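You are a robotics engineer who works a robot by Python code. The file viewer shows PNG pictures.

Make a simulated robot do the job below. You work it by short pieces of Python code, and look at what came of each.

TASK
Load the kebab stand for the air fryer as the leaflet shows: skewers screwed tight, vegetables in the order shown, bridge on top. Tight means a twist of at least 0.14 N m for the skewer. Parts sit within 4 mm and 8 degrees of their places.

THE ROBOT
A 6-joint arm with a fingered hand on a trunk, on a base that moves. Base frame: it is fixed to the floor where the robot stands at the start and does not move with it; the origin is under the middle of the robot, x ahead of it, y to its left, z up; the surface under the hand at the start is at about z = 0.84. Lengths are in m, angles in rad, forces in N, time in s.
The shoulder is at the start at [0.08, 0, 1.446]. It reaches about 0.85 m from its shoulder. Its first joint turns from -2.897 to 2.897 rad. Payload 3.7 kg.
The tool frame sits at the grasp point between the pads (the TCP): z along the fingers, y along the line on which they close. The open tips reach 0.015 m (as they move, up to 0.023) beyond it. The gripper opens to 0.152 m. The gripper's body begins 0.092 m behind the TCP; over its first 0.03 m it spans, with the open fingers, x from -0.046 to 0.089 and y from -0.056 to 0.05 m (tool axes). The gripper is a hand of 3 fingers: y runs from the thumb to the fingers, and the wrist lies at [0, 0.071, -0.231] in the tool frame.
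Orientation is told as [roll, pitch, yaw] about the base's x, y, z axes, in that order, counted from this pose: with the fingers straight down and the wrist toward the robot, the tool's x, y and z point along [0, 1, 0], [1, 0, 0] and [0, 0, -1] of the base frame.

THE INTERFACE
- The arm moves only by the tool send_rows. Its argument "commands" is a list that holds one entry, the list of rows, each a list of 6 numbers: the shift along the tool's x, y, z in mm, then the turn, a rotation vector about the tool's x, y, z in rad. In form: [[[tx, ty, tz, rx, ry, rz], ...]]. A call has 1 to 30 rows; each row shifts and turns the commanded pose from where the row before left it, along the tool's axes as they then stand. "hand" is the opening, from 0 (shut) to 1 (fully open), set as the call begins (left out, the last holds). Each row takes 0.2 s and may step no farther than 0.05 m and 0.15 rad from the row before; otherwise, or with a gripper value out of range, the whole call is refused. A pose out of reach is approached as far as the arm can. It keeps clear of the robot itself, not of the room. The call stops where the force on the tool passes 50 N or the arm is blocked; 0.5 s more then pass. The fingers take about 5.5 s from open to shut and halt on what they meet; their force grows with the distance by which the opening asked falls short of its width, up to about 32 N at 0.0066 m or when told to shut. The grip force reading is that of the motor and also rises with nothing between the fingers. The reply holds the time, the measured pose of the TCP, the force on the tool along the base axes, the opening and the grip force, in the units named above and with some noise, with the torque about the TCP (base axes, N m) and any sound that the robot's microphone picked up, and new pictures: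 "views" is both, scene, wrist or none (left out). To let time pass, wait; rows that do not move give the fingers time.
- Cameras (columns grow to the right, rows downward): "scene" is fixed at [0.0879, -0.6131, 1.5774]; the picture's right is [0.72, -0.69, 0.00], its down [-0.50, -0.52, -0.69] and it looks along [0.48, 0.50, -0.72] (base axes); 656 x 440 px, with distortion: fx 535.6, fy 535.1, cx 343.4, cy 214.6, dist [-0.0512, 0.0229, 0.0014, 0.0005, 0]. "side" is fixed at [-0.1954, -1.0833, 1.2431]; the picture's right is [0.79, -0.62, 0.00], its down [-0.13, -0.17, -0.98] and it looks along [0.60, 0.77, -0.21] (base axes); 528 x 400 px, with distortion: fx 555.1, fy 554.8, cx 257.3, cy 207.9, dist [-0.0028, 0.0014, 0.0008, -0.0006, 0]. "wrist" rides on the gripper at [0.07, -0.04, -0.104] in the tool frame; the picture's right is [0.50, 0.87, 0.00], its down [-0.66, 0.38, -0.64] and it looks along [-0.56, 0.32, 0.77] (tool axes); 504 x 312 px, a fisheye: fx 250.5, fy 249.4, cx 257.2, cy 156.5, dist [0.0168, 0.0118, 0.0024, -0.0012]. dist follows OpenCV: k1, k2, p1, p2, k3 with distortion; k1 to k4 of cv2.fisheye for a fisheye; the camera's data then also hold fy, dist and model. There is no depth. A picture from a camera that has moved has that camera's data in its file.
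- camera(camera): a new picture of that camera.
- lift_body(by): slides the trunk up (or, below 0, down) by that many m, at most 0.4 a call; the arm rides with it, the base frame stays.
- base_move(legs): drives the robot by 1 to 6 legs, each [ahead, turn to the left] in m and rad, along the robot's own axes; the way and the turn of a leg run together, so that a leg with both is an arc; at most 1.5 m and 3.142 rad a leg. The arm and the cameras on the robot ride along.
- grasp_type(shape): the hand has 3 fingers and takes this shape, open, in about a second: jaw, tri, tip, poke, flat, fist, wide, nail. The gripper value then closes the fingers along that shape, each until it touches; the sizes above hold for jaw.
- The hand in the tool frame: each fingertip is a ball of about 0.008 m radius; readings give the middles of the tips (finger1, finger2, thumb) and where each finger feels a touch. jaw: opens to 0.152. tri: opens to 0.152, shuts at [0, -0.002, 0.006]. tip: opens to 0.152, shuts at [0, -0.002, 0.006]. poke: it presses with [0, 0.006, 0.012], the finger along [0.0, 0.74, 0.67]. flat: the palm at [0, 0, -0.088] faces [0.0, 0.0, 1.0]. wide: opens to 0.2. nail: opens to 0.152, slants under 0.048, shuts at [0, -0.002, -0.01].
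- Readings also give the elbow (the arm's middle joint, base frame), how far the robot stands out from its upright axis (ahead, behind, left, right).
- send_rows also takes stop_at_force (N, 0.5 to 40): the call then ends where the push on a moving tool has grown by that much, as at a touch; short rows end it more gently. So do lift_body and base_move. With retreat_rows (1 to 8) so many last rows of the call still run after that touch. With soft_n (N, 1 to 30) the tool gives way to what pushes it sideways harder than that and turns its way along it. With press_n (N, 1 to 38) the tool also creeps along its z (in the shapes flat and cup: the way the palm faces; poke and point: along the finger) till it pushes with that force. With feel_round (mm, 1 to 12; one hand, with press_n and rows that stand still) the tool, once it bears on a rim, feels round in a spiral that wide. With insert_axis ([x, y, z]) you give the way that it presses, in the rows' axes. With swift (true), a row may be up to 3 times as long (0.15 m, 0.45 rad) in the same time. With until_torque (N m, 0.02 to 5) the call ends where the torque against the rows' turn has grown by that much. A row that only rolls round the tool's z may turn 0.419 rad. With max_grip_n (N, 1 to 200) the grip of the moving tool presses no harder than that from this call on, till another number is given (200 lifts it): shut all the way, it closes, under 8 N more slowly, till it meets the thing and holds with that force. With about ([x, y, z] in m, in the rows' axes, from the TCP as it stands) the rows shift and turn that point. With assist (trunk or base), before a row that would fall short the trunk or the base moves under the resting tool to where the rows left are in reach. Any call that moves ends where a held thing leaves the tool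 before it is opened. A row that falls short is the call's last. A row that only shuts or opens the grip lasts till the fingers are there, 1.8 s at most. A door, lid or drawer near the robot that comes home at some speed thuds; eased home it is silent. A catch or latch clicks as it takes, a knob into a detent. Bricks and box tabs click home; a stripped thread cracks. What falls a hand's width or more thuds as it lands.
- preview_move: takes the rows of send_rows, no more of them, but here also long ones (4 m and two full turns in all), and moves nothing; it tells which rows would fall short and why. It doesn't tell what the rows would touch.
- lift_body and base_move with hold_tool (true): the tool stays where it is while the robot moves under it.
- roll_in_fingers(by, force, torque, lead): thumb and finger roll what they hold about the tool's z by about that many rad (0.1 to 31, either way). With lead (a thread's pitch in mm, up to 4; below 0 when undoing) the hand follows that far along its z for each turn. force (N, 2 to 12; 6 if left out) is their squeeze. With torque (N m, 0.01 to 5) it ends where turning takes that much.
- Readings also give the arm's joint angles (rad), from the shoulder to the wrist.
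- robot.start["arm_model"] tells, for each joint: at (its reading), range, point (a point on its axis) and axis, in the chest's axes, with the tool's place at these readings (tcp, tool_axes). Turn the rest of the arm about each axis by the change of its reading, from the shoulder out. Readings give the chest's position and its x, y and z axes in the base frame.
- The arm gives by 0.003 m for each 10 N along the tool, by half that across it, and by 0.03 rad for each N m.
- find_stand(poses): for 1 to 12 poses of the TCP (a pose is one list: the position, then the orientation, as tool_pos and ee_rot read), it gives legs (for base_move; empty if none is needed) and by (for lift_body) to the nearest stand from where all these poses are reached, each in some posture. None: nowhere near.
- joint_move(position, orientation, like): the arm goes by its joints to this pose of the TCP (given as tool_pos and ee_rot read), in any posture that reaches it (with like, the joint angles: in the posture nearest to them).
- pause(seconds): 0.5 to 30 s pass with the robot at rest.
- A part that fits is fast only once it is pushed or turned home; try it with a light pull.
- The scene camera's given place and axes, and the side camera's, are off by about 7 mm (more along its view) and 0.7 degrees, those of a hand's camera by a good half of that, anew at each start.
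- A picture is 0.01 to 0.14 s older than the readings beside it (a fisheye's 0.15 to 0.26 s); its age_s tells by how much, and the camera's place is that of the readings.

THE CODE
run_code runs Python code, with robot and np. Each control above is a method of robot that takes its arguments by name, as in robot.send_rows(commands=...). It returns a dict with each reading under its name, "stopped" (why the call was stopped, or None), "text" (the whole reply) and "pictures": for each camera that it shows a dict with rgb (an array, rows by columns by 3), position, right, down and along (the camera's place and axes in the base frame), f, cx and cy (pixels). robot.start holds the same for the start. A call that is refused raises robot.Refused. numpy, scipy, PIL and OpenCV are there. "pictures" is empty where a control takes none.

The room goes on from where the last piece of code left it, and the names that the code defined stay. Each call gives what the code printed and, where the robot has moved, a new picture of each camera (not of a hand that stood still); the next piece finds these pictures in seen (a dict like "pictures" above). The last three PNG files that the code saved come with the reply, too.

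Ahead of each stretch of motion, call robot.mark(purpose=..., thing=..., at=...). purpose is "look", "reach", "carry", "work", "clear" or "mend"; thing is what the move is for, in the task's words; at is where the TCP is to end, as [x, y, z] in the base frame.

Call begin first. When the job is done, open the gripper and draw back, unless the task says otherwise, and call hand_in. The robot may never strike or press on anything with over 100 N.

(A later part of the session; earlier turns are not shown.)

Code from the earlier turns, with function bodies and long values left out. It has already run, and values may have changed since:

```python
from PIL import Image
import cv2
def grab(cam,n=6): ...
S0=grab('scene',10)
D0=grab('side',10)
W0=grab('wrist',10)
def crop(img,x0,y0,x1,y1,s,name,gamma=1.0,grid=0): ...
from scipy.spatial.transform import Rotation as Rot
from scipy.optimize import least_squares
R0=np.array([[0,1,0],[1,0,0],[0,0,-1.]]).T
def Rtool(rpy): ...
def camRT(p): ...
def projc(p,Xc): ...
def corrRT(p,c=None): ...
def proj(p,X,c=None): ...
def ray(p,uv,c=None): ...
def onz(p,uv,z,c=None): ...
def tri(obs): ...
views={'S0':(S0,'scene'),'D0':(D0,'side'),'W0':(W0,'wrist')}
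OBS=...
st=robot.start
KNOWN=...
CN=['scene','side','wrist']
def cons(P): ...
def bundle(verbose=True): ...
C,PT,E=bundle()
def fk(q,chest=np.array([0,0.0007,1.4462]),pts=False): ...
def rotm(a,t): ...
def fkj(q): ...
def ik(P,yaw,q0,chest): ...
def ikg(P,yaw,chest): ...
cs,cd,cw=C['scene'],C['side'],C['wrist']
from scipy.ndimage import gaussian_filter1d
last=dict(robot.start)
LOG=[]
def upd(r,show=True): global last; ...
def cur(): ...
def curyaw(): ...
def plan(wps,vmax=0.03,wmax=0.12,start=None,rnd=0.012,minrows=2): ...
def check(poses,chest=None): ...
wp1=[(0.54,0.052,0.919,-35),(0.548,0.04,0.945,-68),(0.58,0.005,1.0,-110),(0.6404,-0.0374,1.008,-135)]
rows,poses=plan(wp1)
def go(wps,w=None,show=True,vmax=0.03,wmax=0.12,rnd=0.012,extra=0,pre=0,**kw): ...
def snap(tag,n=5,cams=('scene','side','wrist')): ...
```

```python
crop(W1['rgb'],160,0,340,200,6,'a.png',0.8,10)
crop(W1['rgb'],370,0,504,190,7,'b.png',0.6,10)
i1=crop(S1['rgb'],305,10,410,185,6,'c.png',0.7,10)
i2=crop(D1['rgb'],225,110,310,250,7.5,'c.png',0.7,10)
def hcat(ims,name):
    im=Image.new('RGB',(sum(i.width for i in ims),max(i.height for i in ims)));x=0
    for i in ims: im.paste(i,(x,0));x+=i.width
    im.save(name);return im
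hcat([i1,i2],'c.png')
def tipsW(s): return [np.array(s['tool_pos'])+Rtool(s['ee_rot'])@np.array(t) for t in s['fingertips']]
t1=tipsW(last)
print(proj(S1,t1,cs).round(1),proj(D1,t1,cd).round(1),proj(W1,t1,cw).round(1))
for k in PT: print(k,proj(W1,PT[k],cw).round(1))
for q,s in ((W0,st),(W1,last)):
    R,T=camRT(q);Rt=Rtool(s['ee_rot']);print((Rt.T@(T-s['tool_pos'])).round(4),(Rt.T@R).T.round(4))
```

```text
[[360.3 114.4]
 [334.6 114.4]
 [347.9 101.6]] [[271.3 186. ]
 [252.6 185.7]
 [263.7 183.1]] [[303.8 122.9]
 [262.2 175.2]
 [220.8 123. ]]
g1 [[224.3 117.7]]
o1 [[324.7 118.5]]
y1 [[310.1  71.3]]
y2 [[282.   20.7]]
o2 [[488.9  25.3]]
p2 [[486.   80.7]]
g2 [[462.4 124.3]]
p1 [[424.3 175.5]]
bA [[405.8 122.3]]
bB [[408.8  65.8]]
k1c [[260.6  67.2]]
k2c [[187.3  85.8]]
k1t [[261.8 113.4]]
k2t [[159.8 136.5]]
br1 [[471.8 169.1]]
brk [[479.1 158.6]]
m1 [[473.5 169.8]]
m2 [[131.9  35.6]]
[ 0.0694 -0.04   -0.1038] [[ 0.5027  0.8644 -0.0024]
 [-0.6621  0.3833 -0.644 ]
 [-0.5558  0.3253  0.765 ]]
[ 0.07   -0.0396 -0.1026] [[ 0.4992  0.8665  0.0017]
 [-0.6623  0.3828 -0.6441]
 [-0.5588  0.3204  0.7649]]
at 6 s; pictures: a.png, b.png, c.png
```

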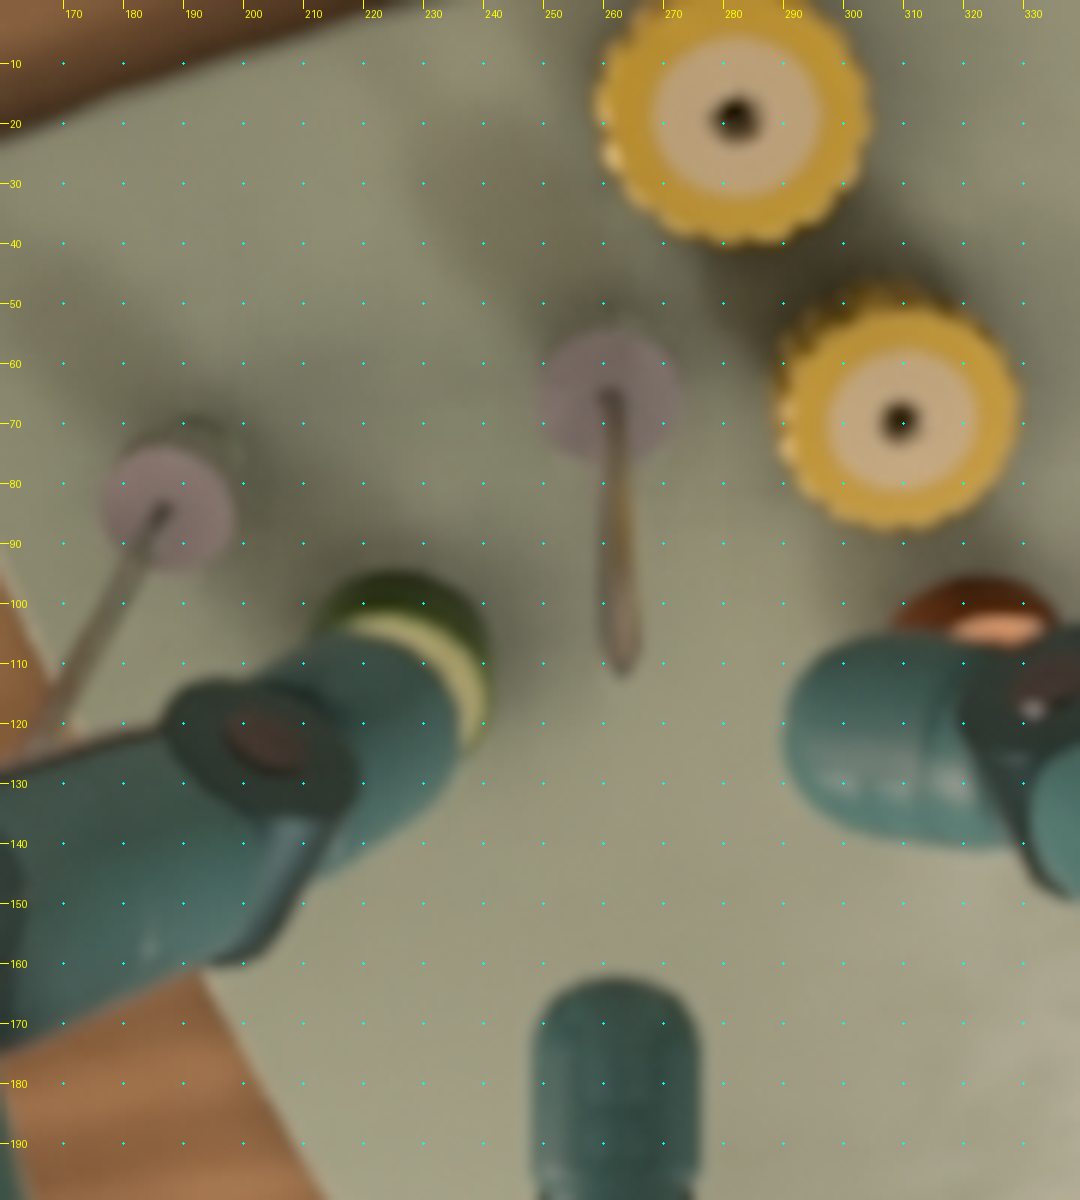

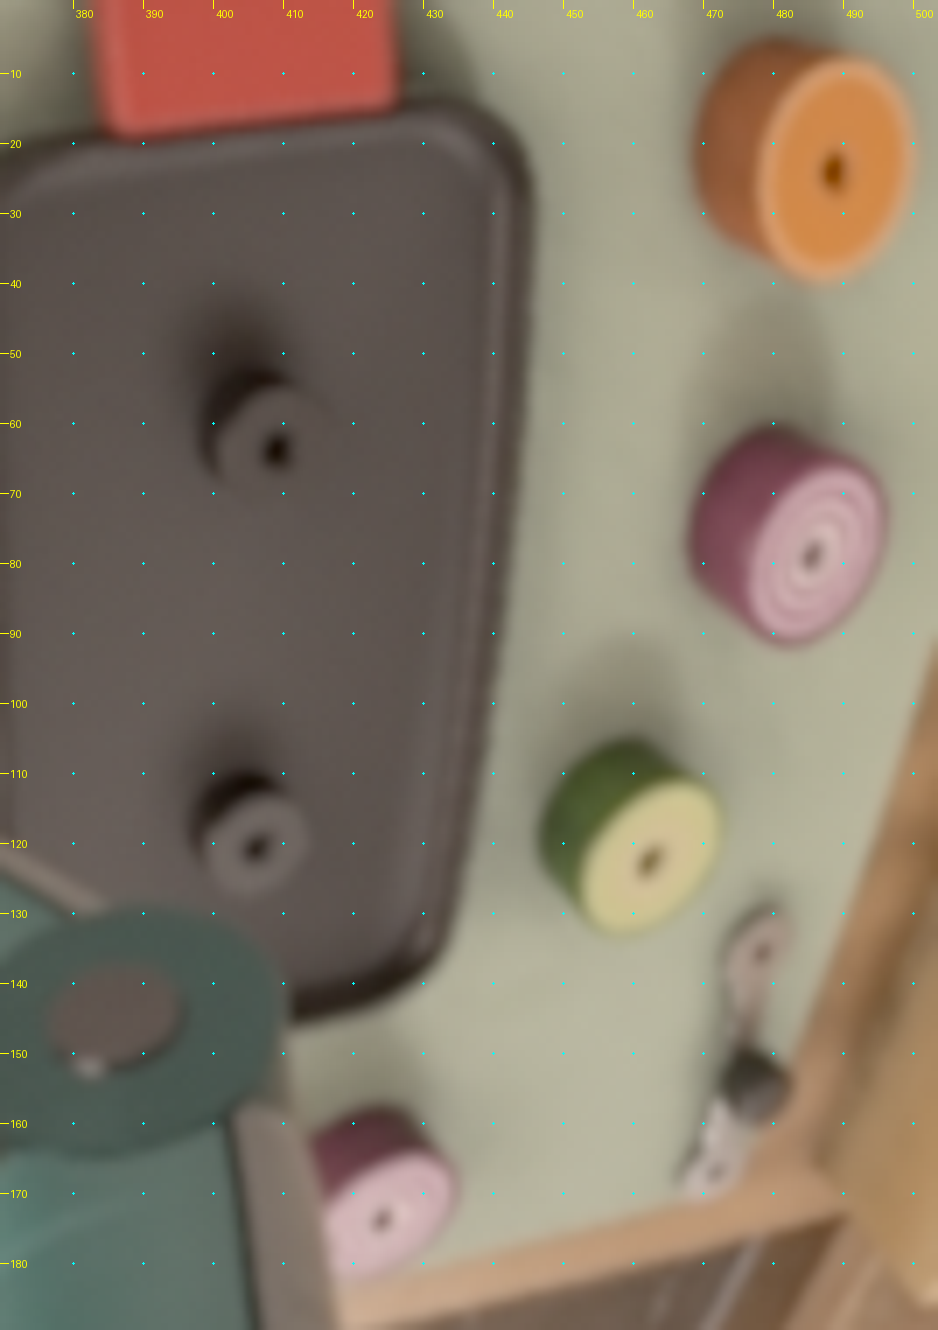

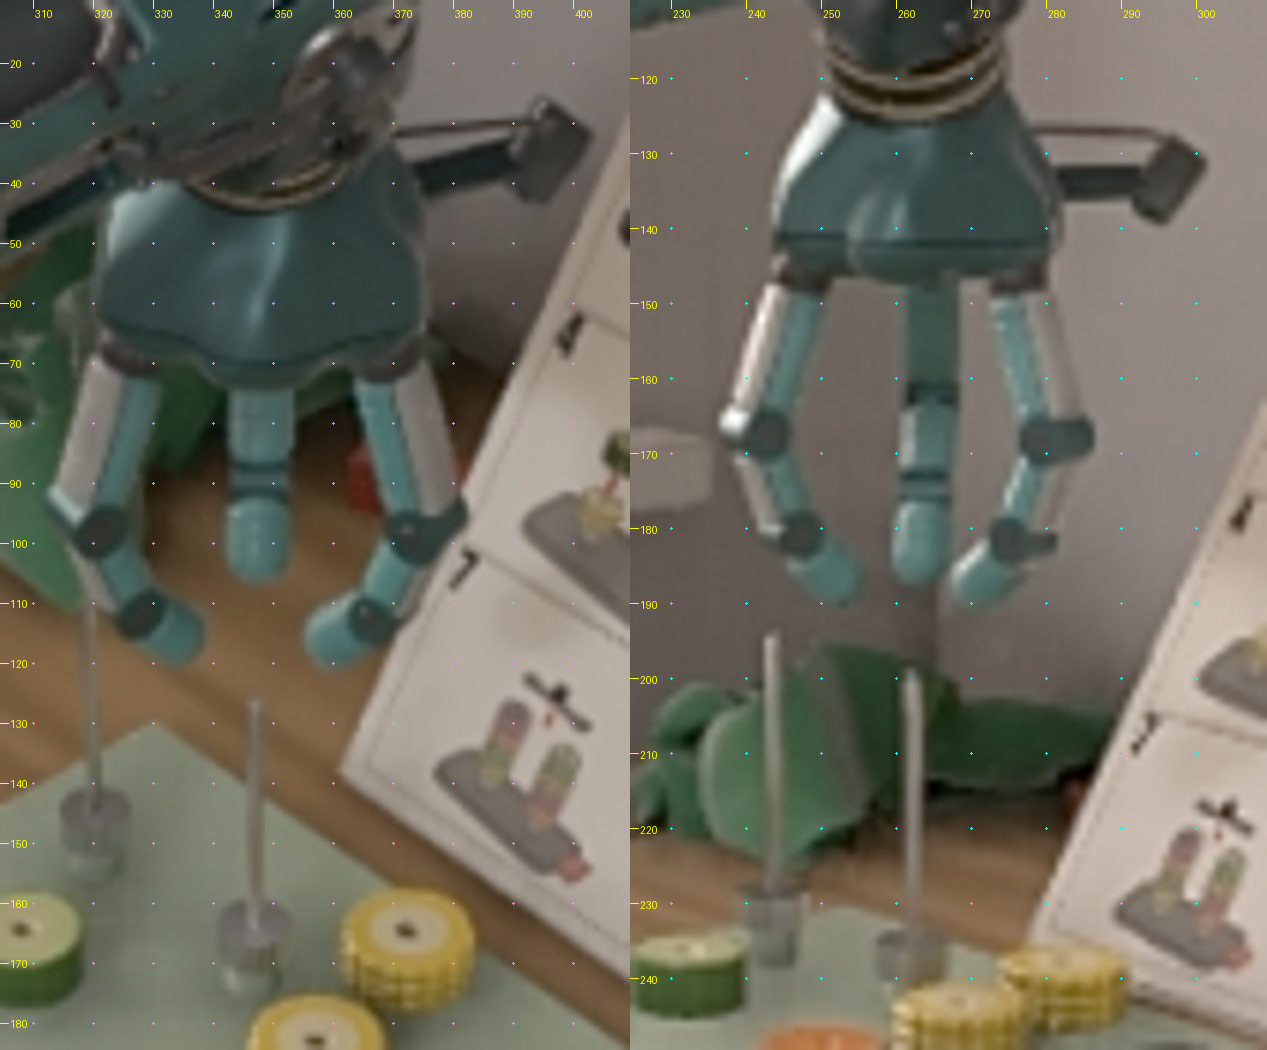

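```python
views.update({'W1':(W1,'wrist'),'S1':(S1,'scene'),'D1':(D1,'side')})
for k,uv in {'y1':(309.8,69.5),'y2':(282.3,19.0),'o2':(488.9,24.0),'p2':(485.7,78.7),'g2':(462.5,122.4),'p1':(424.1,173.6),'bA':(406.1,120.4),'bB':(409.1,63.7),'k1c':(261.0,65.6),'k2c':(187.4,84.2),'k1t':(263.2,111.5),'br1':(471.7,167.0),'m2':(132.3,35.3)}.items(): OBS[k]['W1']=uv
OBS['br2']={'S0':(410.7,331.2),'W1':(478.4,135.5)}
OBS['k2c']['S0']=(320.5,144.5)
KNOWN=[k for k in KNOWN if k[0]!='W0']+[('S1',t1[0],(360.1,115.6)),('S1',t1[1],(333.6,114.9)),('S1',t1[2],(347.4,101.7)),('D1',t1[0],(270.8,186.9)),('D1',t1[1],(251.6,186.4)),('D1',t1[2],(263.1,183.8))]
TK=[(st['fingertips'][0],(400.2,79.5)),(st['fingertips'][1],(261.2,226.8)),(st['fingertips'][2],(124.2,78.3)),
    (last['fingertips'][0],(305.0,122.4)),(last['fingertips'][1],(262.2,175.1)),(last['fingertips'][2],(221.2,121.3))]
al=np.array([-0.644*np.cos(np.pi/6),0.322,0.765]);rt=np.array([.5,np.cos(np.pi/6),0]);MR=np.array([rt,np.cross(al,rt),al]).T;u,_,vt=np.linalg.svd(MR);MR=u@vt;MT=np.array([0.0697,-0.04,-0.1035])
def fromtool(q):
    s=q['state'];Rt=Rtool(s['ee_rot']);p=dict(q);R=Rt@MR
    p.update(position=np.array(s['tool_pos'])+Rt@MT,right=R[:,0],down=R[:,1],along=R[:,2]);return p
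WT=dict(W0);WT.update(position=MT,right=MR[:,0],down=MR[:,1],along=MR[:,2])
W0['state']=st
def bundle(verbose=True,usetool=False,sp=.0004,sr=.002):
    names=list(OBS)
    V={v:((fromtool(q) if usetool and c=='wrist' else q),c) for v,(q,c) in views.items()}
    X0=[tri([(V[v][0],uv,None) for v,uv in OBS[k].items()]) for k in names]
    wv=[v for v in V if V[v][1]=='wrist']
    def unpack(x):
        C={c:x[6*i:6*i+6] for i,c in enumerate(CN)}
        P={k:x[18+3*i:21+3*i] for i,k in enumerate(names)}
        o=18+3*len(names)
        return C,P,{v:x[o+6*i:o+6*i+6] for i,v in enumerate(wv)}
    def f(x):
        C,P,E=unpack(x); r=[]
        for c in CN:
            s=0.55 if c=='wrist' else 1
            r+=list(C[c]/(s*np.array([.006,.006,.01,.01,.01,.01])))
        for v in wv: r+=list(E[v]/np.array([sp]*3+[sr]*3))
        for v in V:
            ks=[k for k in names if v in OBS[k]];kn=[k for k in KNOWN if k[0]==v]
            if not ks and not kn: continue
            X=[P[k] for k in ks]+[k[1] for k in kn];uv=[OBS[k][v] for k in ks]+[k[2] for k in kn]
            sg=[(1. if k[0]=='m' else .6 if k[-1] in 'tk' else .25) for k in ks]+[.5]*len(kn)
            r+=list(((proj(V[v][0],X,C[V[v][1]]+E.get(v,0))-uv)/np.array(sg)[:,None]).ravel())
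        r+=list(((proj(WT,[t[0] for t in TK],C['wrist'])-[t[1] for t in TK])/1.0).ravel())
        return np.r_[r,cons(P)]
    s=least_squares(f,np.r_[np.zeros(18),np.ravel(X0),np.zeros(6*len(wv))],x_scale=0.001,loss='soft_l1',f_scale=2)
    C,P,E=unpack(s.x); sd=np.sqrt(np.diag(np.linalg.inv(s.jac.T@s.jac))); Cs,Ps,_=unpack(sd)
    print('cost',s.cost)
    for c in CN: print(c,(C[c]*1000).round(1),(Cs[c]*1000).round(1))
    print({v:(e*1000).round(1).tolist() for v,e in E.items()})
    if verbose:
        for k in names: print(k,P[k].round(4),(Ps[k]*1000).round(1),{v:tuple((proj(V[v][0],P[k],C[V[v][1]]+E.get(v,0))[0]-uv).round(1).tolist()) for v,uv in OBS[k].items()})
        print([(v,(proj(V[v][0],X,C[V[v][1]])[0]-uv).round(1).tolist()) for v,X,uv in KNOWN])
        print((proj(WT,[t[0] for t in TK],C['wrist'])-[t[1] for t in TK]).round(1).tolist())
    return C,P,E
C2,PT2,E2=bundle(usetool=True)
C,PT,E=bundle()
```

```text
cost 21.505967480770412
scene [ 0.8  0.5  8.4 -9.9 -3.1  2.1] [2.7 2.9 2.6 2.9 2.7 2.3]
side [ 1.1  0.2 -2.4 -3.8 -0.6  0.4] [3.2 2.3 3.7 1.7 2.4 2.3]
wrist [-3.6 -0.3 -7.  -0.4  1.3 -1.1] [0.5 0.4 0.6 2.  2.4 2.2]
{'W0': [0.2, 0.2, 0.1, -1.1, 0.9, -1.2], 'W1': [-0.1, 0.1, -0.1, -1.0, -0.6, 1.4]}
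g1 [0.5896 0.0186 0.8699] [0.4 0.4 0.5] {'S0': (0.0, -0.1), 'D0': (-0.1, 0.1), 'W0': (0.0, 0.0)}
o1 [ 0.5594 -0.0949  0.8698] [0.5 0.6 0.5] {'S0': (0.1, -0.1), 'D0': (-0.0, 0.1), 'W0': (-0.0, -0.1)}
y1 [ 0.6222 -0.0862  0.8698] [0.5 0.5 0.5] {'S0': (-0.0, -0.2), 'D0': (-0.2, 0.0), 'W1': (0.1, -0.0)}
y2 [ 0.6807 -0.0695  0.8698] [0.5 0.5 0.5] {'S0': (-0.1, 0.1), 'D0': (0.0, 0.0), 'W0': (0.0, -0.0), 'W1': (0.0, -0.0)}
o2 [ 0.6513 -0.3231  0.8698] [0.9 1.  0.6] {'S0': (0.0, -0.0), 'D0': (-0.1, -0.2), 'W0': (-0.3, -0.1), 'W1': (0.1, -0.2)}
p2 [ 0.5747 -0.3339  0.8697] [0.9 1.  0.6] {'S0': (-0.1, 0.0), 'D0': (0.0, -0.0), 'W1': (-0.0, -0.0)}
g2 [ 0.5068 -0.3068  0.8699] [0.9 0.9 0.5] {'S0': (-0.1, -0.0), 'D0': (0.1, 0.1), 'W1': (-0.0, 0.0)}
p1 [ 0.4145 -0.2559  0.8697] [0.9 0.9 0.6] {'S0': (-0.0, -0.1), 'D0': (-0.0, 0.0), 'W1': (0.1, 0.0)}
bA [ 0.5285 -0.2057  0.8675] [0.7 0.7 0.5] {'S0': (-0.1, 0.2), 'D0': (-0.1, -0.1), 'W0': (0.2, 0.3), 'W1': (-0.1, 0.1)}
bB [ 0.6085 -0.2039  0.8676] [0.6 0.7 0.5] {'S0': (0.0, 0.2), 'D0': (0.0, 0.1), 'W0': (0.3, -0.0), 'W1': (-0.0, 0.1)}
k1c [ 0.6409 -0.0382  0.8772] [0.4 0.4 0.5] {'S0': (0.0, 0.1), 'D0': (0.0, 0.0), 'W0': (-0.1, -0.1), 'W1': (-0.1, -0.1)}
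k2c [0.6426 0.0413 0.8771] [0.5 0.5 0.5] {'S0': (0.1, -0.0), 'D0': (-0.1, -0.2), 'W0': (0.0, 0.0), 'W1': (0.0, 0.1)}
k1t [ 0.6409 -0.0383  0.9697] [0.6 0.5 0.7] {'S0': (0.0, -0.1), 'D0': (0.2, -0.1), 'W1': (-0.1, 0.1)}
k2t [0.6426 0.0413 0.9697] [0.7 0.8 0.7] {'S0': (-0.0, 0.1), 'D0': (0.1, 0.2)}
br1 [ 0.3807 -0.3816  0.857 ] [1.2 1.2 0.8] {'S0': (0.1, -0.0), 'D0': (0.1, 0.0), 'W1': (-0.1, 0.1)}
brk [ 0.421  -0.3741  0.8697] [1.6 1.6 1.7] {'S0': (0.1, -0.0), 'D0': (-0.1, 0.0)}
m1 [ 0.3638 -0.4     0.8484] [2.  2.  1.9] {'S0': (0.7, 0.1), 'D0': (-0.8, -0.5)}
m2 [0.712  0.0911 0.8486] [1.2 1.7 1.9] {'S0': (-0.4, 0.2), 'D0': (0.1, 0.5), 'W1': (-0.0, -0.2)}
br2 [ 0.4597 -0.3675  0.8573] [1.1 1.1 0.8] {'S0': (0.0, -0.0), 'W1': (-0.0, 0.0)}
[('S0', [0.0, 0.5]), ('S0', [-0.7, -0.1]), ('S0', [0.3, -0.2]), ('D0', [0.3, 0.5]), ('D0', [-0.3, 0.2]), ('D0', [0.2, -0.0]), ('S1', [-0.5, -0.9]), ('S1', [0.5, -0.1]), ('S1', [-0.1, 0.3]), ('D1', [0.1, -0.5]), ('D1', [0.7, -0.3]), ('D1', [0.3, -0.3])]
[[0.6, 0.6], [0.6, -1.4], [-0.6, 0.3], [-1.1, -0.8], [0.2, -1.3], [0.1, 0.3]]
cost 23.024555573920605
scene [-0.1  0.4 10.1 -9.8 -2.1  1.9] [2.7 2.9 2.6 2.9 2.7 2.3]
side [ 0.4  0.5 -0.8 -3.6 -0.   0.2] [3.2 2.3 3.7 1.7 2.4 2.3]
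wrist [-3.9 -0.2 -7.2 -0.1  1.8 -0.4] [0.5 0.4 0.6 2.  2.4 2.2]
{'W0': [-0.0, 0.1, 0.2, -0.4, -0.7, -0.8], 'W1': [-0.3, 0.3, -0.3, -1.7, -0.1, 1.0]}
g1 [0.5898 0.0185 0.8698] [0.4 0.4 0.5] {'S0': (0.0, 0.0), 'D0': (-0.1, 0.1), 'W0': (0.0, 0.0)}
o1 [ 0.5596 -0.0948  0.8698] [0.5 0.6 0.5] {'S0': (0.1, -0.0), 'D0': (-0.0, 0.1), 'W0': (-0.0, -0.1)}
y1 [ 0.6224 -0.0861  0.8699] [0.5 0.5 0.5] {'S0': (-0.0, -0.2), 'D0': (-0.1, 0.0), 'W1': (0.1, -0.0)}
y2 [ 0.6808 -0.0694  0.8699] [0.5 0.5 0.5] {'S0': (-0.0, 0.1), 'D0': (0.0, 0.0), 'W0': (-0.0, -0.0), 'W1': (-0.0, -0.1)}
o2 [ 0.6514 -0.3224  0.8697] [0.9 1.  0.5] {'S0': (-0.0, -0.0), 'D0': (-0.2, -0.2), 'W0': (-0.3, -0.1), 'W1': (0.1, -0.2)}
p2 [ 0.575  -0.3333  0.8696] [0.9 1.  0.6] {'S0': (-0.1, 0.0), 'D0': (0.0, 0.0), 'W1': (0.0, -0.1)}
g2 [ 0.5072 -0.3062  0.8698] [0.9 0.9 0.5] {'S0': (-0.1, -0.1), 'D0': (0.1, 0.1), 'W1': (0.0, 0.1)}
p1 [ 0.4149 -0.2553  0.8696] [0.9 0.9 0.6] {'S0': (-0.0, -0.1), 'D0': (-0.0, 0.0), 'W1': (0.1, 0.0)}
bA [ 0.5288 -0.2052  0.8675] [0.7 0.7 0.5] {'S0': (-0.1, 0.2), 'D0': (-0.1, -0.1), 'W0': (0.2, 0.3), 'W1': (-0.1, 0.1)}
bB [ 0.6087 -0.2035  0.8675] [0.6 0.7 0.5] {'S0': (0.0, 0.2), 'D0': (0.0, 0.1), 'W0': (0.3, -0.0), 'W1': (-0.0, 0.1)}
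k1c [ 0.6411 -0.0381  0.8772] [0.4 0.4 0.5] {'S0': (0.1, 0.1), 'D0': (0.0, 0.0), 'W0': (-0.1, -0.1), 'W1': (-0.1, -0.1)}
k2c [0.6428 0.0412 0.8771] [0.5 0.5 0.5] {'S0': (0.1, -0.1), 'D0': (-0.1, -0.2), 'W0': (-0.0, 0.0), 'W1': (-0.0, 0.1)}
k1t [ 0.6411 -0.0383  0.9695] [0.6 0.5 0.7] {'S0': (0.1, -0.0), 'D0': (0.2, -0.1), 'W1': (-0.1, 0.1)}
k2t [0.6428 0.0413 0.9695] [0.7 0.8 0.7] {'S0': (0.0, 0.1), 'D0': (0.1, 0.2)}
br1 [ 0.3811 -0.3808  0.8568] [1.2 1.2 0.8] {'S0': (0.1, -0.0), 'D0': (0.1, 0.0), 'W1': (-0.1, 0.1)}
brk [ 0.4214 -0.3734  0.8696] [1.6 1.6 1.7] {'S0': (0.1, -0.0), 'D0': (-0.1, 0.0)}
m1 [ 0.3642 -0.3992  0.8483] [2.  2.  1.9] {'S0': (0.7, 0.1), 'D0': (-0.8, -0.5)}
m2 [0.7122 0.091  0.8486] [1.2 1.7 1.9] {'S0': (-0.4, 0.2), 'D0': (0.1, 0.5), 'W1': (-0.1, -0.2)}
br2 [ 0.4601 -0.3667  0.8571] [1.1 1.1 0.8] {'S0': (0.0, -0.0), 'W1': (-0.0, 0.0)}
[('S0', [-0.1, 0.5]), ('S0', [-0.7, -0.1]), ('S0', [0.1, -0.1]), ('D0', [0.2, 0.5]), ('D0', [-0.4, 0.1]), ('D0', [0.1, -0.1]), ('S1', [-0.4, -0.9]), ('S1', [0.5, -0.2]), ('S1', [-0.1, 0.2]), ('D1', [0.1, -0.5]), ('D1', [0.7, -0.4]), ('D1', [0.3, -0.4])]
[[0.6, 0.6], [0.8, -1.5], [-0.2, 0.4], [-1.0, -0.9], [0.4, -1.4], [0.4, 0.4]]
at 6 s; pictures: none, as the robot has not moved
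```

```python
PT={k:(PT[k]+PT2[k])/2 for k in PT}; cs,cd=(C['scene']+C2['scene'])/2,(C['side']+C2['side'])/2; cw=C['wrist']; cwt=C2['wrist']
from PIL import ImageDraw
def circ(c,r,n=40,R=np.eye(3)):
    a=np.linspace(0,2*np.pi,n,endpoint=False);return np.array(c)+np.c_[r*np.cos(a),r*np.sin(a),0*a]@R.T
def over(q,c,box,s,sets,name,gamma=0.75):
    im=crop(q['rgb'],*box,s,name,gamma,10);d=ImageDraw.Draw(im)
    cols=[(255,0,0),(0,255,0),(0,120,255),(255,0,255),(255,255,255),(255,255,0)]
    for i,X in enumerate(sets):
        for u,v in proj(q,X,c):
            x=(u-box[0]+.5)*s;y=(v-box[1]+.5)*s;d.ellipse([x-1,y-1,x+1,y+1],fill=cols[i%6])
    im.save(name);return im
upd(robot.lift_body(by=-0.11))
snap(2)
def skew(c,rc=0.011,hc=0.012): 
    c=np.array(c);return [circ(c,rc),circ(c-[0,0,hc],rc),circ([c[0],c[1],0.852],0.007),np.array([c+[0,0,h] for h in np.linspace(0,0.0925,12)])]
sets=skew(PT['k1c'])+skew(PT['k2c'])+[circ(PT['y1'],0.018),circ(PT['g1'],0.018),circ(PT['g1']-[0,0,0.018],0.018),circ(PT['o1'],0.018),circ(PT['o1']-[0,0,0.018],0.018)]
over(W2,cw,(140,30,380,300),4.5,sets,'a.png')
hcat([over(S2,cs,(305,90,390,200),8,sets,'b.png'),over(D2,cd,(225,160,295,255),9,sets,'b.png')],'b.png')
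crop(W2['rgb'],210,100,315,210,10,'c.png',0.8,10)
```

```text
clock: 7.6
tool_pos: [0.6393, -0.0381, 0.9004]
ee_rot: [-0.004, -0.004, -2.352]
wrist_force: [-0.5, 0.8, -0.5]
ft_torque: [-0.03, 0.01, 0.01]
grip_width: 0.0361
grasp_force: 0.0
fingertips: [[0.0227, 0.0124, 0.006], [-0.0227, 0.0132, 0.0063], [0.0001, -0.0263, 0.006]]
joint angles: [0.171, 0.74, 0.0, 1.051, 0.565, -1.381, 2.192]
chest position: [0.0005, -0.0004, 1.3362]
at 8 s; pictures: scene, wrist, side, a.png, b.png, c.png
```

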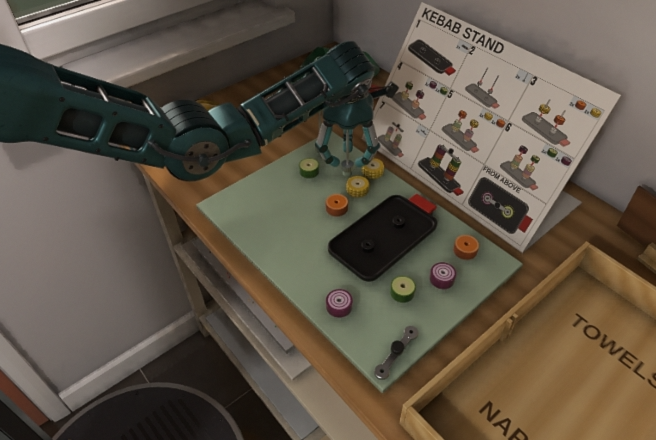

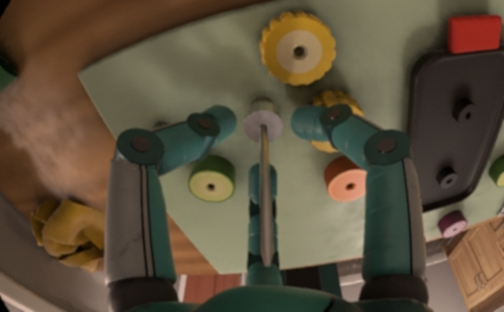

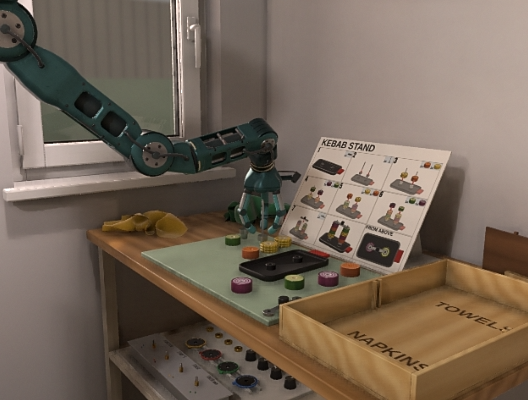

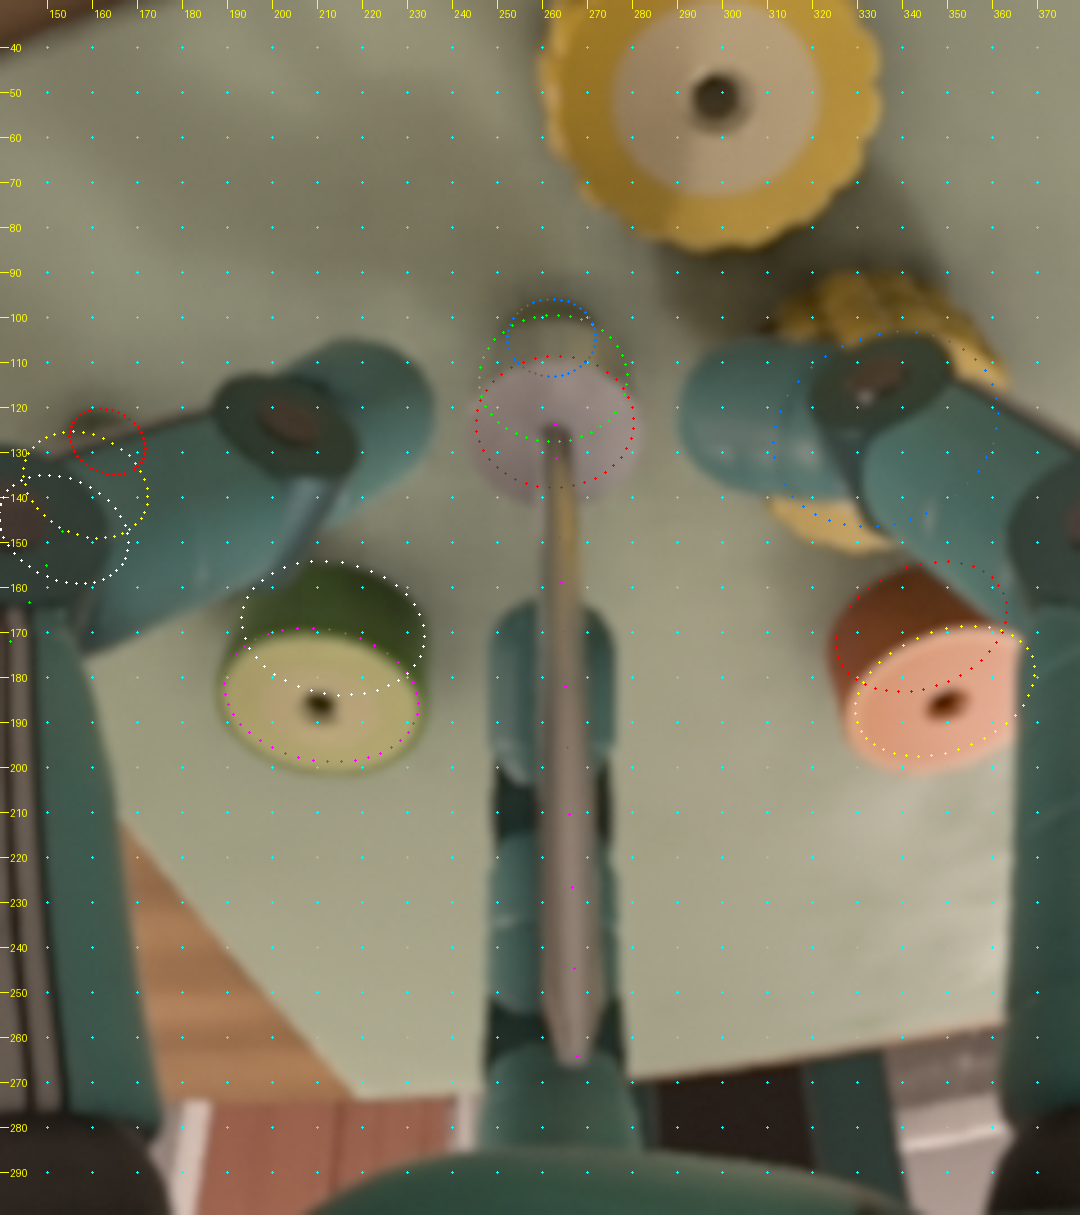

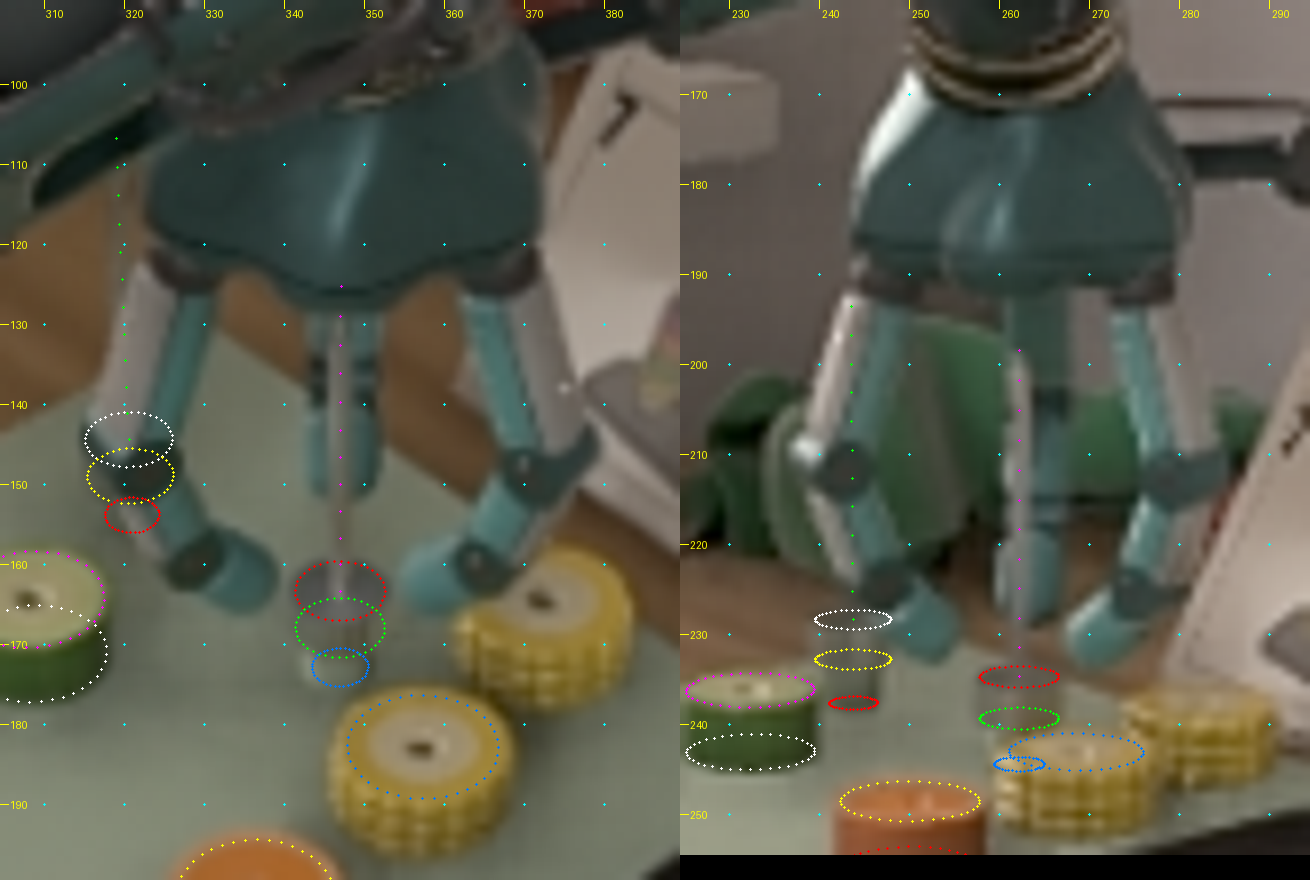

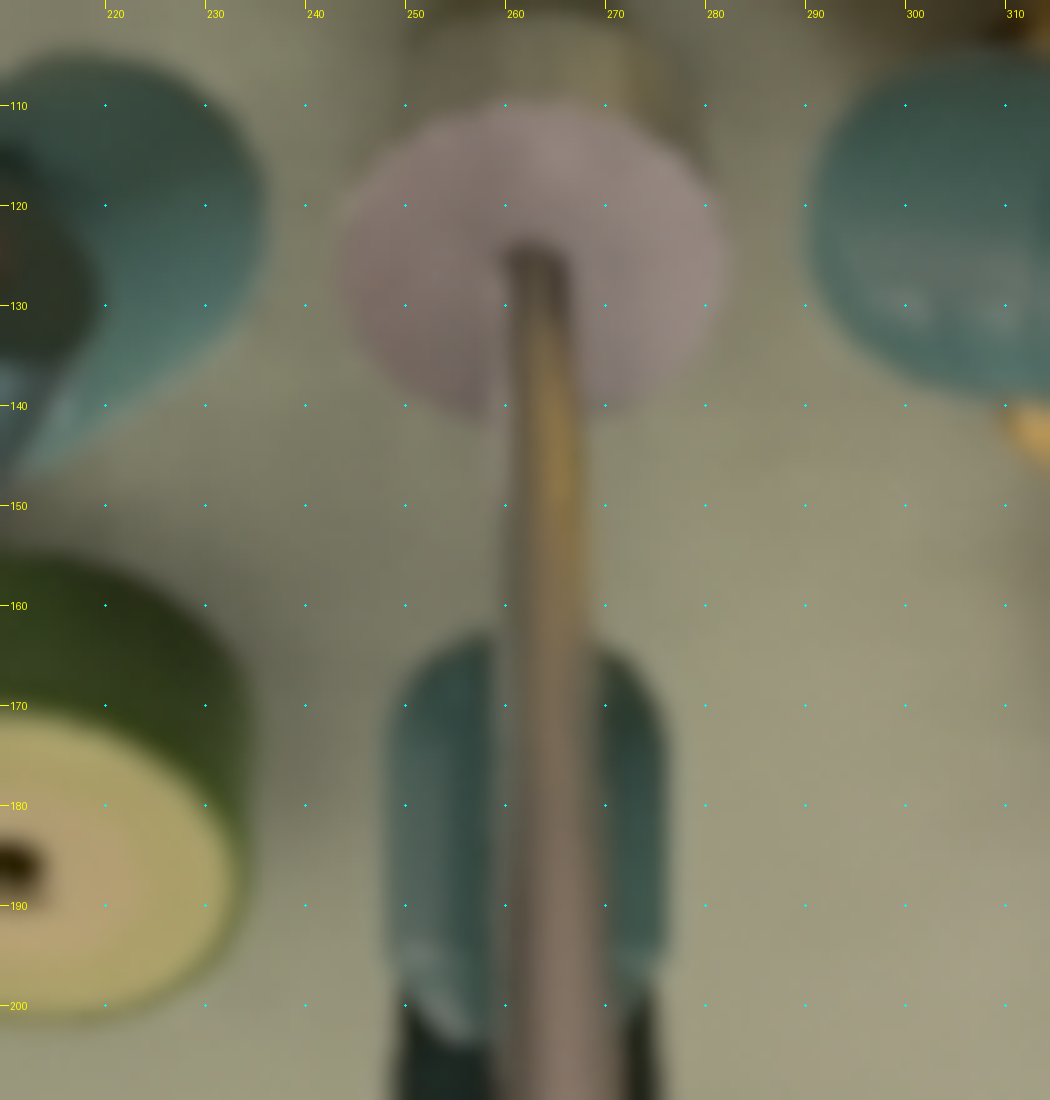

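```python
views.update({'W2':(W2,'wrist'),'S2':(S2,'scene'),'D2':(D2,'side')})
def blob(q,uv,r=4):
    g=q['rgb'].mean(2);u,v=uv
    yy,xx=np.mgrid[:g.shape[0],:g.shape[1]]
    gs=cv2.GaussianBlur(g,(0,0),0.8);m=np.hypot(xx-u,yy-v)<=r
    i=np.argmin(np.where(m,gs,999));v,u=np.unravel_index(i,g.shape)
    for it in range(4):
        d=np.hypot(xx-u,yy-v);bg=np.median(g[(d>r-0.7)&(d<r+0.8)]);w=np.clip(bg-g-0.2*(bg-g[d<r].min()),0,None)*(d<r)
        u=(w*xx).sum()/w.sum();v=(w*yy).sum()/w.sum()
    return (round(float(u),2),round(float(v),2))
for k,uv in {'y2':(299.0,51.0),'g1':(210.6,186.5),'o1':(349.8,186.0),'k1c':(262.7,125.6),'k1t':(266.8,265.0)}.items(): OBS[k]['W2']=uv
for k,uv in {'bA':(449.5,182),'bB':(469,112.5),'p1':(453,227)}.items(): OBS[k]['W2']=blob(W2,uv,3.5);print(k,OBS[k]['W2'])
t2=tipsW(last)
KNOWN+=[('S2',t2[0],(358.2,161.8)),('S2',t2[1],(334.9,161.6)),('D2',t2[0],(270.8,230.0)),('D2',t2[1],(251.8,229.5))]
C2,PT2,E2=bundle(usetool=True)
C,PT,E=bundle(False)
R,T=camRT(W2);Rt=Rtool(last['ee_rot']);print((Rt.T@(T-last['tool_pos'])).round(4),(Rt.T@R).T.round(4))
crop(W2['rgb'],400,60,504,250,6,'a.png',0.6,10)
```

```text
bA (448.69, 180.8)
bB (467.66, 115.33)
p1 (451.49, 216.7)
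cost 139.05392292142596
scene [ 0.   0.3 10.1 -9.8 -2.7  2.5] [2.7 2.8 2.4 2.8 2.7 2.2]
side [-0.2 -0.1  0.6 -3.8  0.   0.3] [3.2 2.2 3.5 1.6 2.3 2.3]
wrist [-3.9 -0.6 -7.3 -1.9  2.1 -0.2] [0.4 0.4 0.5 2.  2.2 2. ]
{'W0': [-0.0, 0.4, 0.0, -0.7, 0.1, -1.8], 'W1': [0.2, 0.4, 0.3, -1.5, -1.6, 1.3], 'W2': [-0.4, -1.0, -0.7, 0.6, 0.8, 0.7]}
g1 [0.589  0.0184 0.8705] [0.4 0.4 0.4] {'S0': (-0.0, 0.0), 'D0': (-0.1, 0.1), 'W0': (-0.1, 0.1), 'W2': (-0.1, -0.0)}
o1 [ 0.5587 -0.0948  0.8706] [0.4 0.4 0.5] {'S0': (-0.0, -0.1), 'D0': (-0.1, -0.0), 'W0': (-0.2, 0.0), 'W2': (-0.0, -0.2)}
y1 [ 0.6218 -0.0861  0.8704] [0.5 0.4 0.5] {'S0': (-0.0, -0.2), 'D0': (-0.1, 0.0), 'W1': (0.1, -0.0)}
y2 [ 0.6801 -0.0694  0.8704] [0.4 0.4 0.5] {'S0': (-0.1, 0.0), 'D0': (-0.0, 0.0), 'W0': (0.1, -0.1), 'W1': (-0.0, 0.1), 'W2': (0.1, -0.0)}
o2 [ 0.6506 -0.3224  0.8705] [0.8 0.8 0.5] {'S0': (0.0, -0.1), 'D0': (-0.1, -0.3), 'W0': (-0.2, -0.2), 'W1': (0.2, -0.1)}
p2 [ 0.5742 -0.3333  0.87  ] [0.9 0.9 0.6] {'S0': (-0.1, 0.1), 'D0': (0.1, 0.1), 'W1': (-0.1, -0.1)}
g2 [ 0.5064 -0.3063  0.8705] [0.9 0.8 0.5] {'S0': (-0.1, -0.0), 'D0': (0.1, 0.1), 'W1': (-0.0, 0.0)}
p1 [ 0.4146 -0.2549  0.8699] [0.9 0.9 0.6] {'S0': (-0.1, -0.2), 'D0': (-0.1, 0.1), 'W1': (-0.3, -0.4), 'W2': (1.9, 11.5)}
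bA [ 0.528  -0.2056  0.8684] [0.6 0.6 0.5] {'S0': (0.0, 0.3), 'D0': (-0.0, -0.2), 'W0': (0.1, 0.4), 'W1': (0.2, 0.2), 'W2': (-0.5, -0.2)}
bB [ 0.6078 -0.2035  0.8684] [0.6 0.6 0.5] {'S0': (-0.0, 0.1), 'D0': (-0.0, 0.0), 'W0': (0.3, -0.0), 'W1': (0.1, 0.3), 'W2': (0.0, -0.1)}
k1c [ 0.6404 -0.0382  0.8777] [0.4 0.3 0.4] {'S0': (0.0, 0.1), 'D0': (0.0, 0.0), 'W0': (-0.1, -0.1), 'W1': (0.0, -0.0), 'W2': (-0.1, -0.1)}
k2c [0.6421 0.0411 0.8776] [0.4 0.4 0.4] {'S0': (0.1, -0.1), 'D0': (-0.1, -0.2), 'W0': (0.1, 0.1), 'W1': (0.1, 0.1)}
k1t [ 0.6404 -0.038   0.9691] [0.5 0.4 0.5] {'S0': (-0.0, 0.3), 'D0': (0.1, 0.2), 'W1': (-0.4, -0.3), 'W2': (0.2, 0.3)}
k2t [0.6422 0.0413 0.9691] [0.7 0.7 0.5] {'S0': (-0.0, 0.4), 'D0': (0.1, 0.5)}
br1 [ 0.3804 -0.3808  0.8579] [1.1 1.1 0.7] {'S0': (0.1, 0.0), 'D0': (0.1, -0.0), 'W1': (-0.1, 0.1)}
brk [ 0.4207 -0.3733  0.8703] [1.6 1.5 1.7] {'S0': (0.1, -0.0), 'D0': (-0.1, 0.0)}
m1 [ 0.3637 -0.399   0.849 ] [1.9 1.9 1.9] {'S0': (0.7, 0.1), 'D0': (-0.8, -0.5)}
m2 [0.7115 0.0908 0.8492] [1.2 1.6 1.9] {'S0': (-0.4, 0.1), 'D0': (0.1, 0.5), 'W1': (-0.0, -0.2)}
br2 [ 0.4593 -0.3667  0.8581] [1.  1.  0.7] {'S0': (0.0, -0.0), 'W1': (-0.0, 0.0)}
[('S0', [0.1, 0.5]), ('S0', [-0.5, -0.1]), ('S0', [0.3, -0.0]), ('D0', [0.3, 0.6]), ('D0', [-0.2, 0.3]), ('D0', [0.2, 0.1]), ('S1', [-0.2, -0.9]), ('S1', [0.7, -0.1]), ('S1', [0.1, 0.3]), ('D1', [0.3, -0.4]), ('D1', [0.9, -0.3]), ('D1', [0.5, -0.3]), ('S2', [0.1, -0.3]), ('S2', [-0.3, -0.0]), ('D2', [-0.3, -0.2]), ('D2', [0.3, -0.1])]
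[[0.5, 0.8], [0.8, -1.6], [-0.2, 0.6], [-1.0, -0.7], [0.4, -1.3], [0.4, 0.6]]
cost 133.9125309441012
scene [ -0.3  -0.8  12.1 -10.4  -2.2   1.8] [2.7 2.8 2.4 2.8 2.7 2.2]
side [ 0.1  0.2  2.3 -3.6 -0.1 -0.4] [3.1 2.2 3.4 1.7 2.3 2.3]
wrist [-3.8 -0.5 -7.  -1.3  1.4 -0.8] [0.4 0.4 0.5 1.9 2.2 2. ]
{'W0': [-0.1, 0.2, 0.0, -0.6, -1.0, -1.2], 'W1': [-0.2, 0.6, -0.3, -1.4, -0.2, 1.3], 'W2': [0.0, -0.6, 0.2, 0.2, 0.4, -0.0]}
[ 0.0708 -0.0414 -0.1042] [[ 0.4998  0.8662 -0.0011]
 [-0.6626  0.3815 -0.6446]
 [-0.5579  0.3228  0.7646]]
at 8 s; pictures: a.png
```

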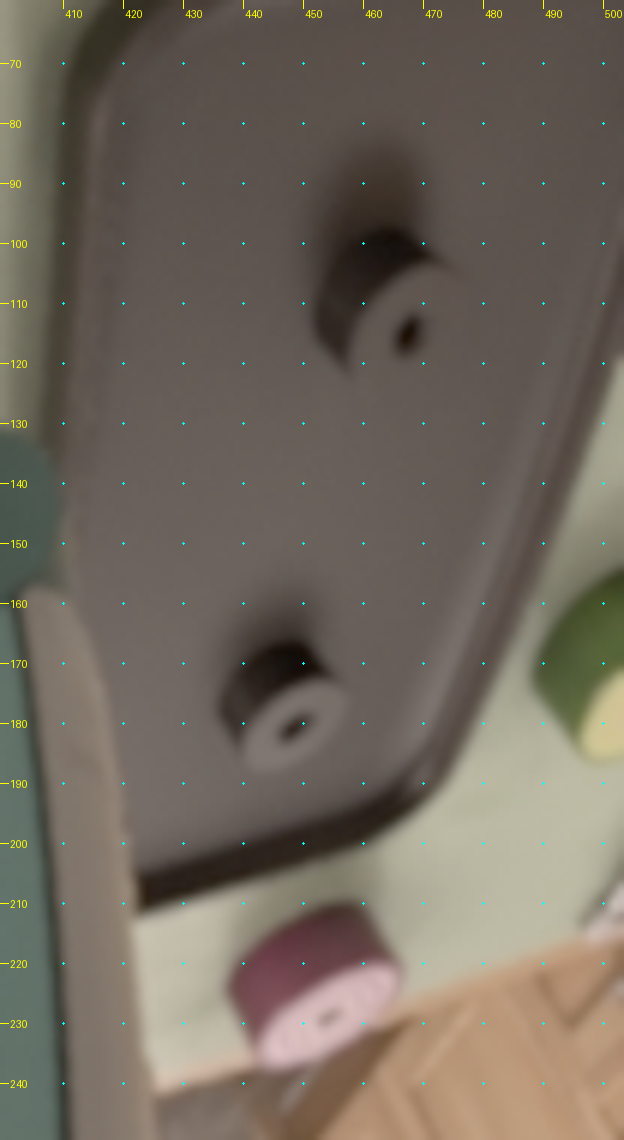

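```python
OBS['p1']['W2']=(454.6,229.0)
C,PT,E=bundle(False); cs,cd,cw=C['scene'],C['side'],C['wrist']
def toolpose(q,e=0):
    Rw,Tw=corrRT(q,cw+e);Rm,Tm=corrRT(WT,cw);Rt=Rw@Rm.T;return Tw-Rt@Tm,Rt
p,Rt=toolpose(W2,E['W2']);print(p,Rot.from_matrix(Rt@R0.T).as_euler('xyz'),PT['k1c'],PT['k1t'])
def rel(d,dyaw=0,n=None,w=None,show=True,extra=0,pre=0,vmax=0.015,drot=None,**kw):
    """straight shift d (base axes) and a turn about the vertical, relative to the commanded pose"""
    p0,R=cur();d=np.array(d,float)
    if n is None: n=int(np.ceil(max(np.linalg.norm(d)/vmax,abs(dyaw)/0.12,1)))
    rv=np.array([0,0,dyaw])+(0 if drot is None else np.array(drot))
    rows=[]
    for i in range(n):
        rows.append([float(x) for x in np.r_[R.T@d*1000/n,R.T@rv/n]]);R=Rot.from_rotvec(rv/n).as_matrix()@R
    if w is not None: kw['hand']=w/0.152
    return upd(robot.send_rows(commands=[[[0.]*6]*pre+rows+[[0.]*6]*extra],**kw),show)
d=PT['k1c']+[0,0,0.002]-p;print(d)
rel(d,n=7,stop_at_force=2.5,w=0.032)
snap(3)
hcat([crop(W3['rgb'],180,80,350,312,4.5,'a.png',0.8,10),crop(D3['rgb'],225,160,295,255,10,'a.png',0.8,10)],'a.png')
```

```text
cost 29.42368009655848
scene [ 0.5  0.3 12.1 -9.5 -2.9  1.5] [2.7 2.8 2.4 2.8 2.6 2.2]
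side [ 1.   0.1  2.3 -3.7 -0.7 -0.1] [3.1 2.2 3.4 1.6 2.3 2.2]
wrist [-3.5 -0.1 -7.1  0.9 -0.3 -1.4] [0.4 0.4 0.5 2.  2.1 1.9]
{'W0': [0.0, 0.2, 0.1, -1.4, -0.4, -0.8], 'W1': [-0.4, 0.4, -0.4, -3.3, 1.3, 1.3], 'W2': [0.2, -0.3, 0.2, 2.7, -1.7, -0.4]}
[ 0.64133072 -0.0379864   0.90051292] [-0.00246681 -0.00257465 -2.35302365] [ 0.64086263 -0.03798037  0.87756812] [ 0.64075552 -0.03808624  0.96924066]
[-0.00046809  0.00000603 -0.0209448 ]
clock: 9.3
tool_pos: [0.6412, -0.0387, 0.8773]
ee_rot: [-0.005, -0.004, -2.352]
wrist_force: [-0.6, 0.6, 0.1]
ft_torque: [0.02, 0.0, 0.0]
grip_width: 0.032
grasp_force: 0.1
fingertips: [[0.0203, 0.0118, 0.006], [-0.0212, 0.0118, 0.0063], [-0.0008, -0.0237, 0.0062]]
joint angles: [0.171, 0.737, 0.0, 0.974, 0.574, -1.314, 2.149]
joints allow a turn about the tool's z of: [0.698, -0.524]
chest position: [0.0009, -0.0004, 1.3361]
at 9 s; pictures: scene, wrist, side, a.png
```

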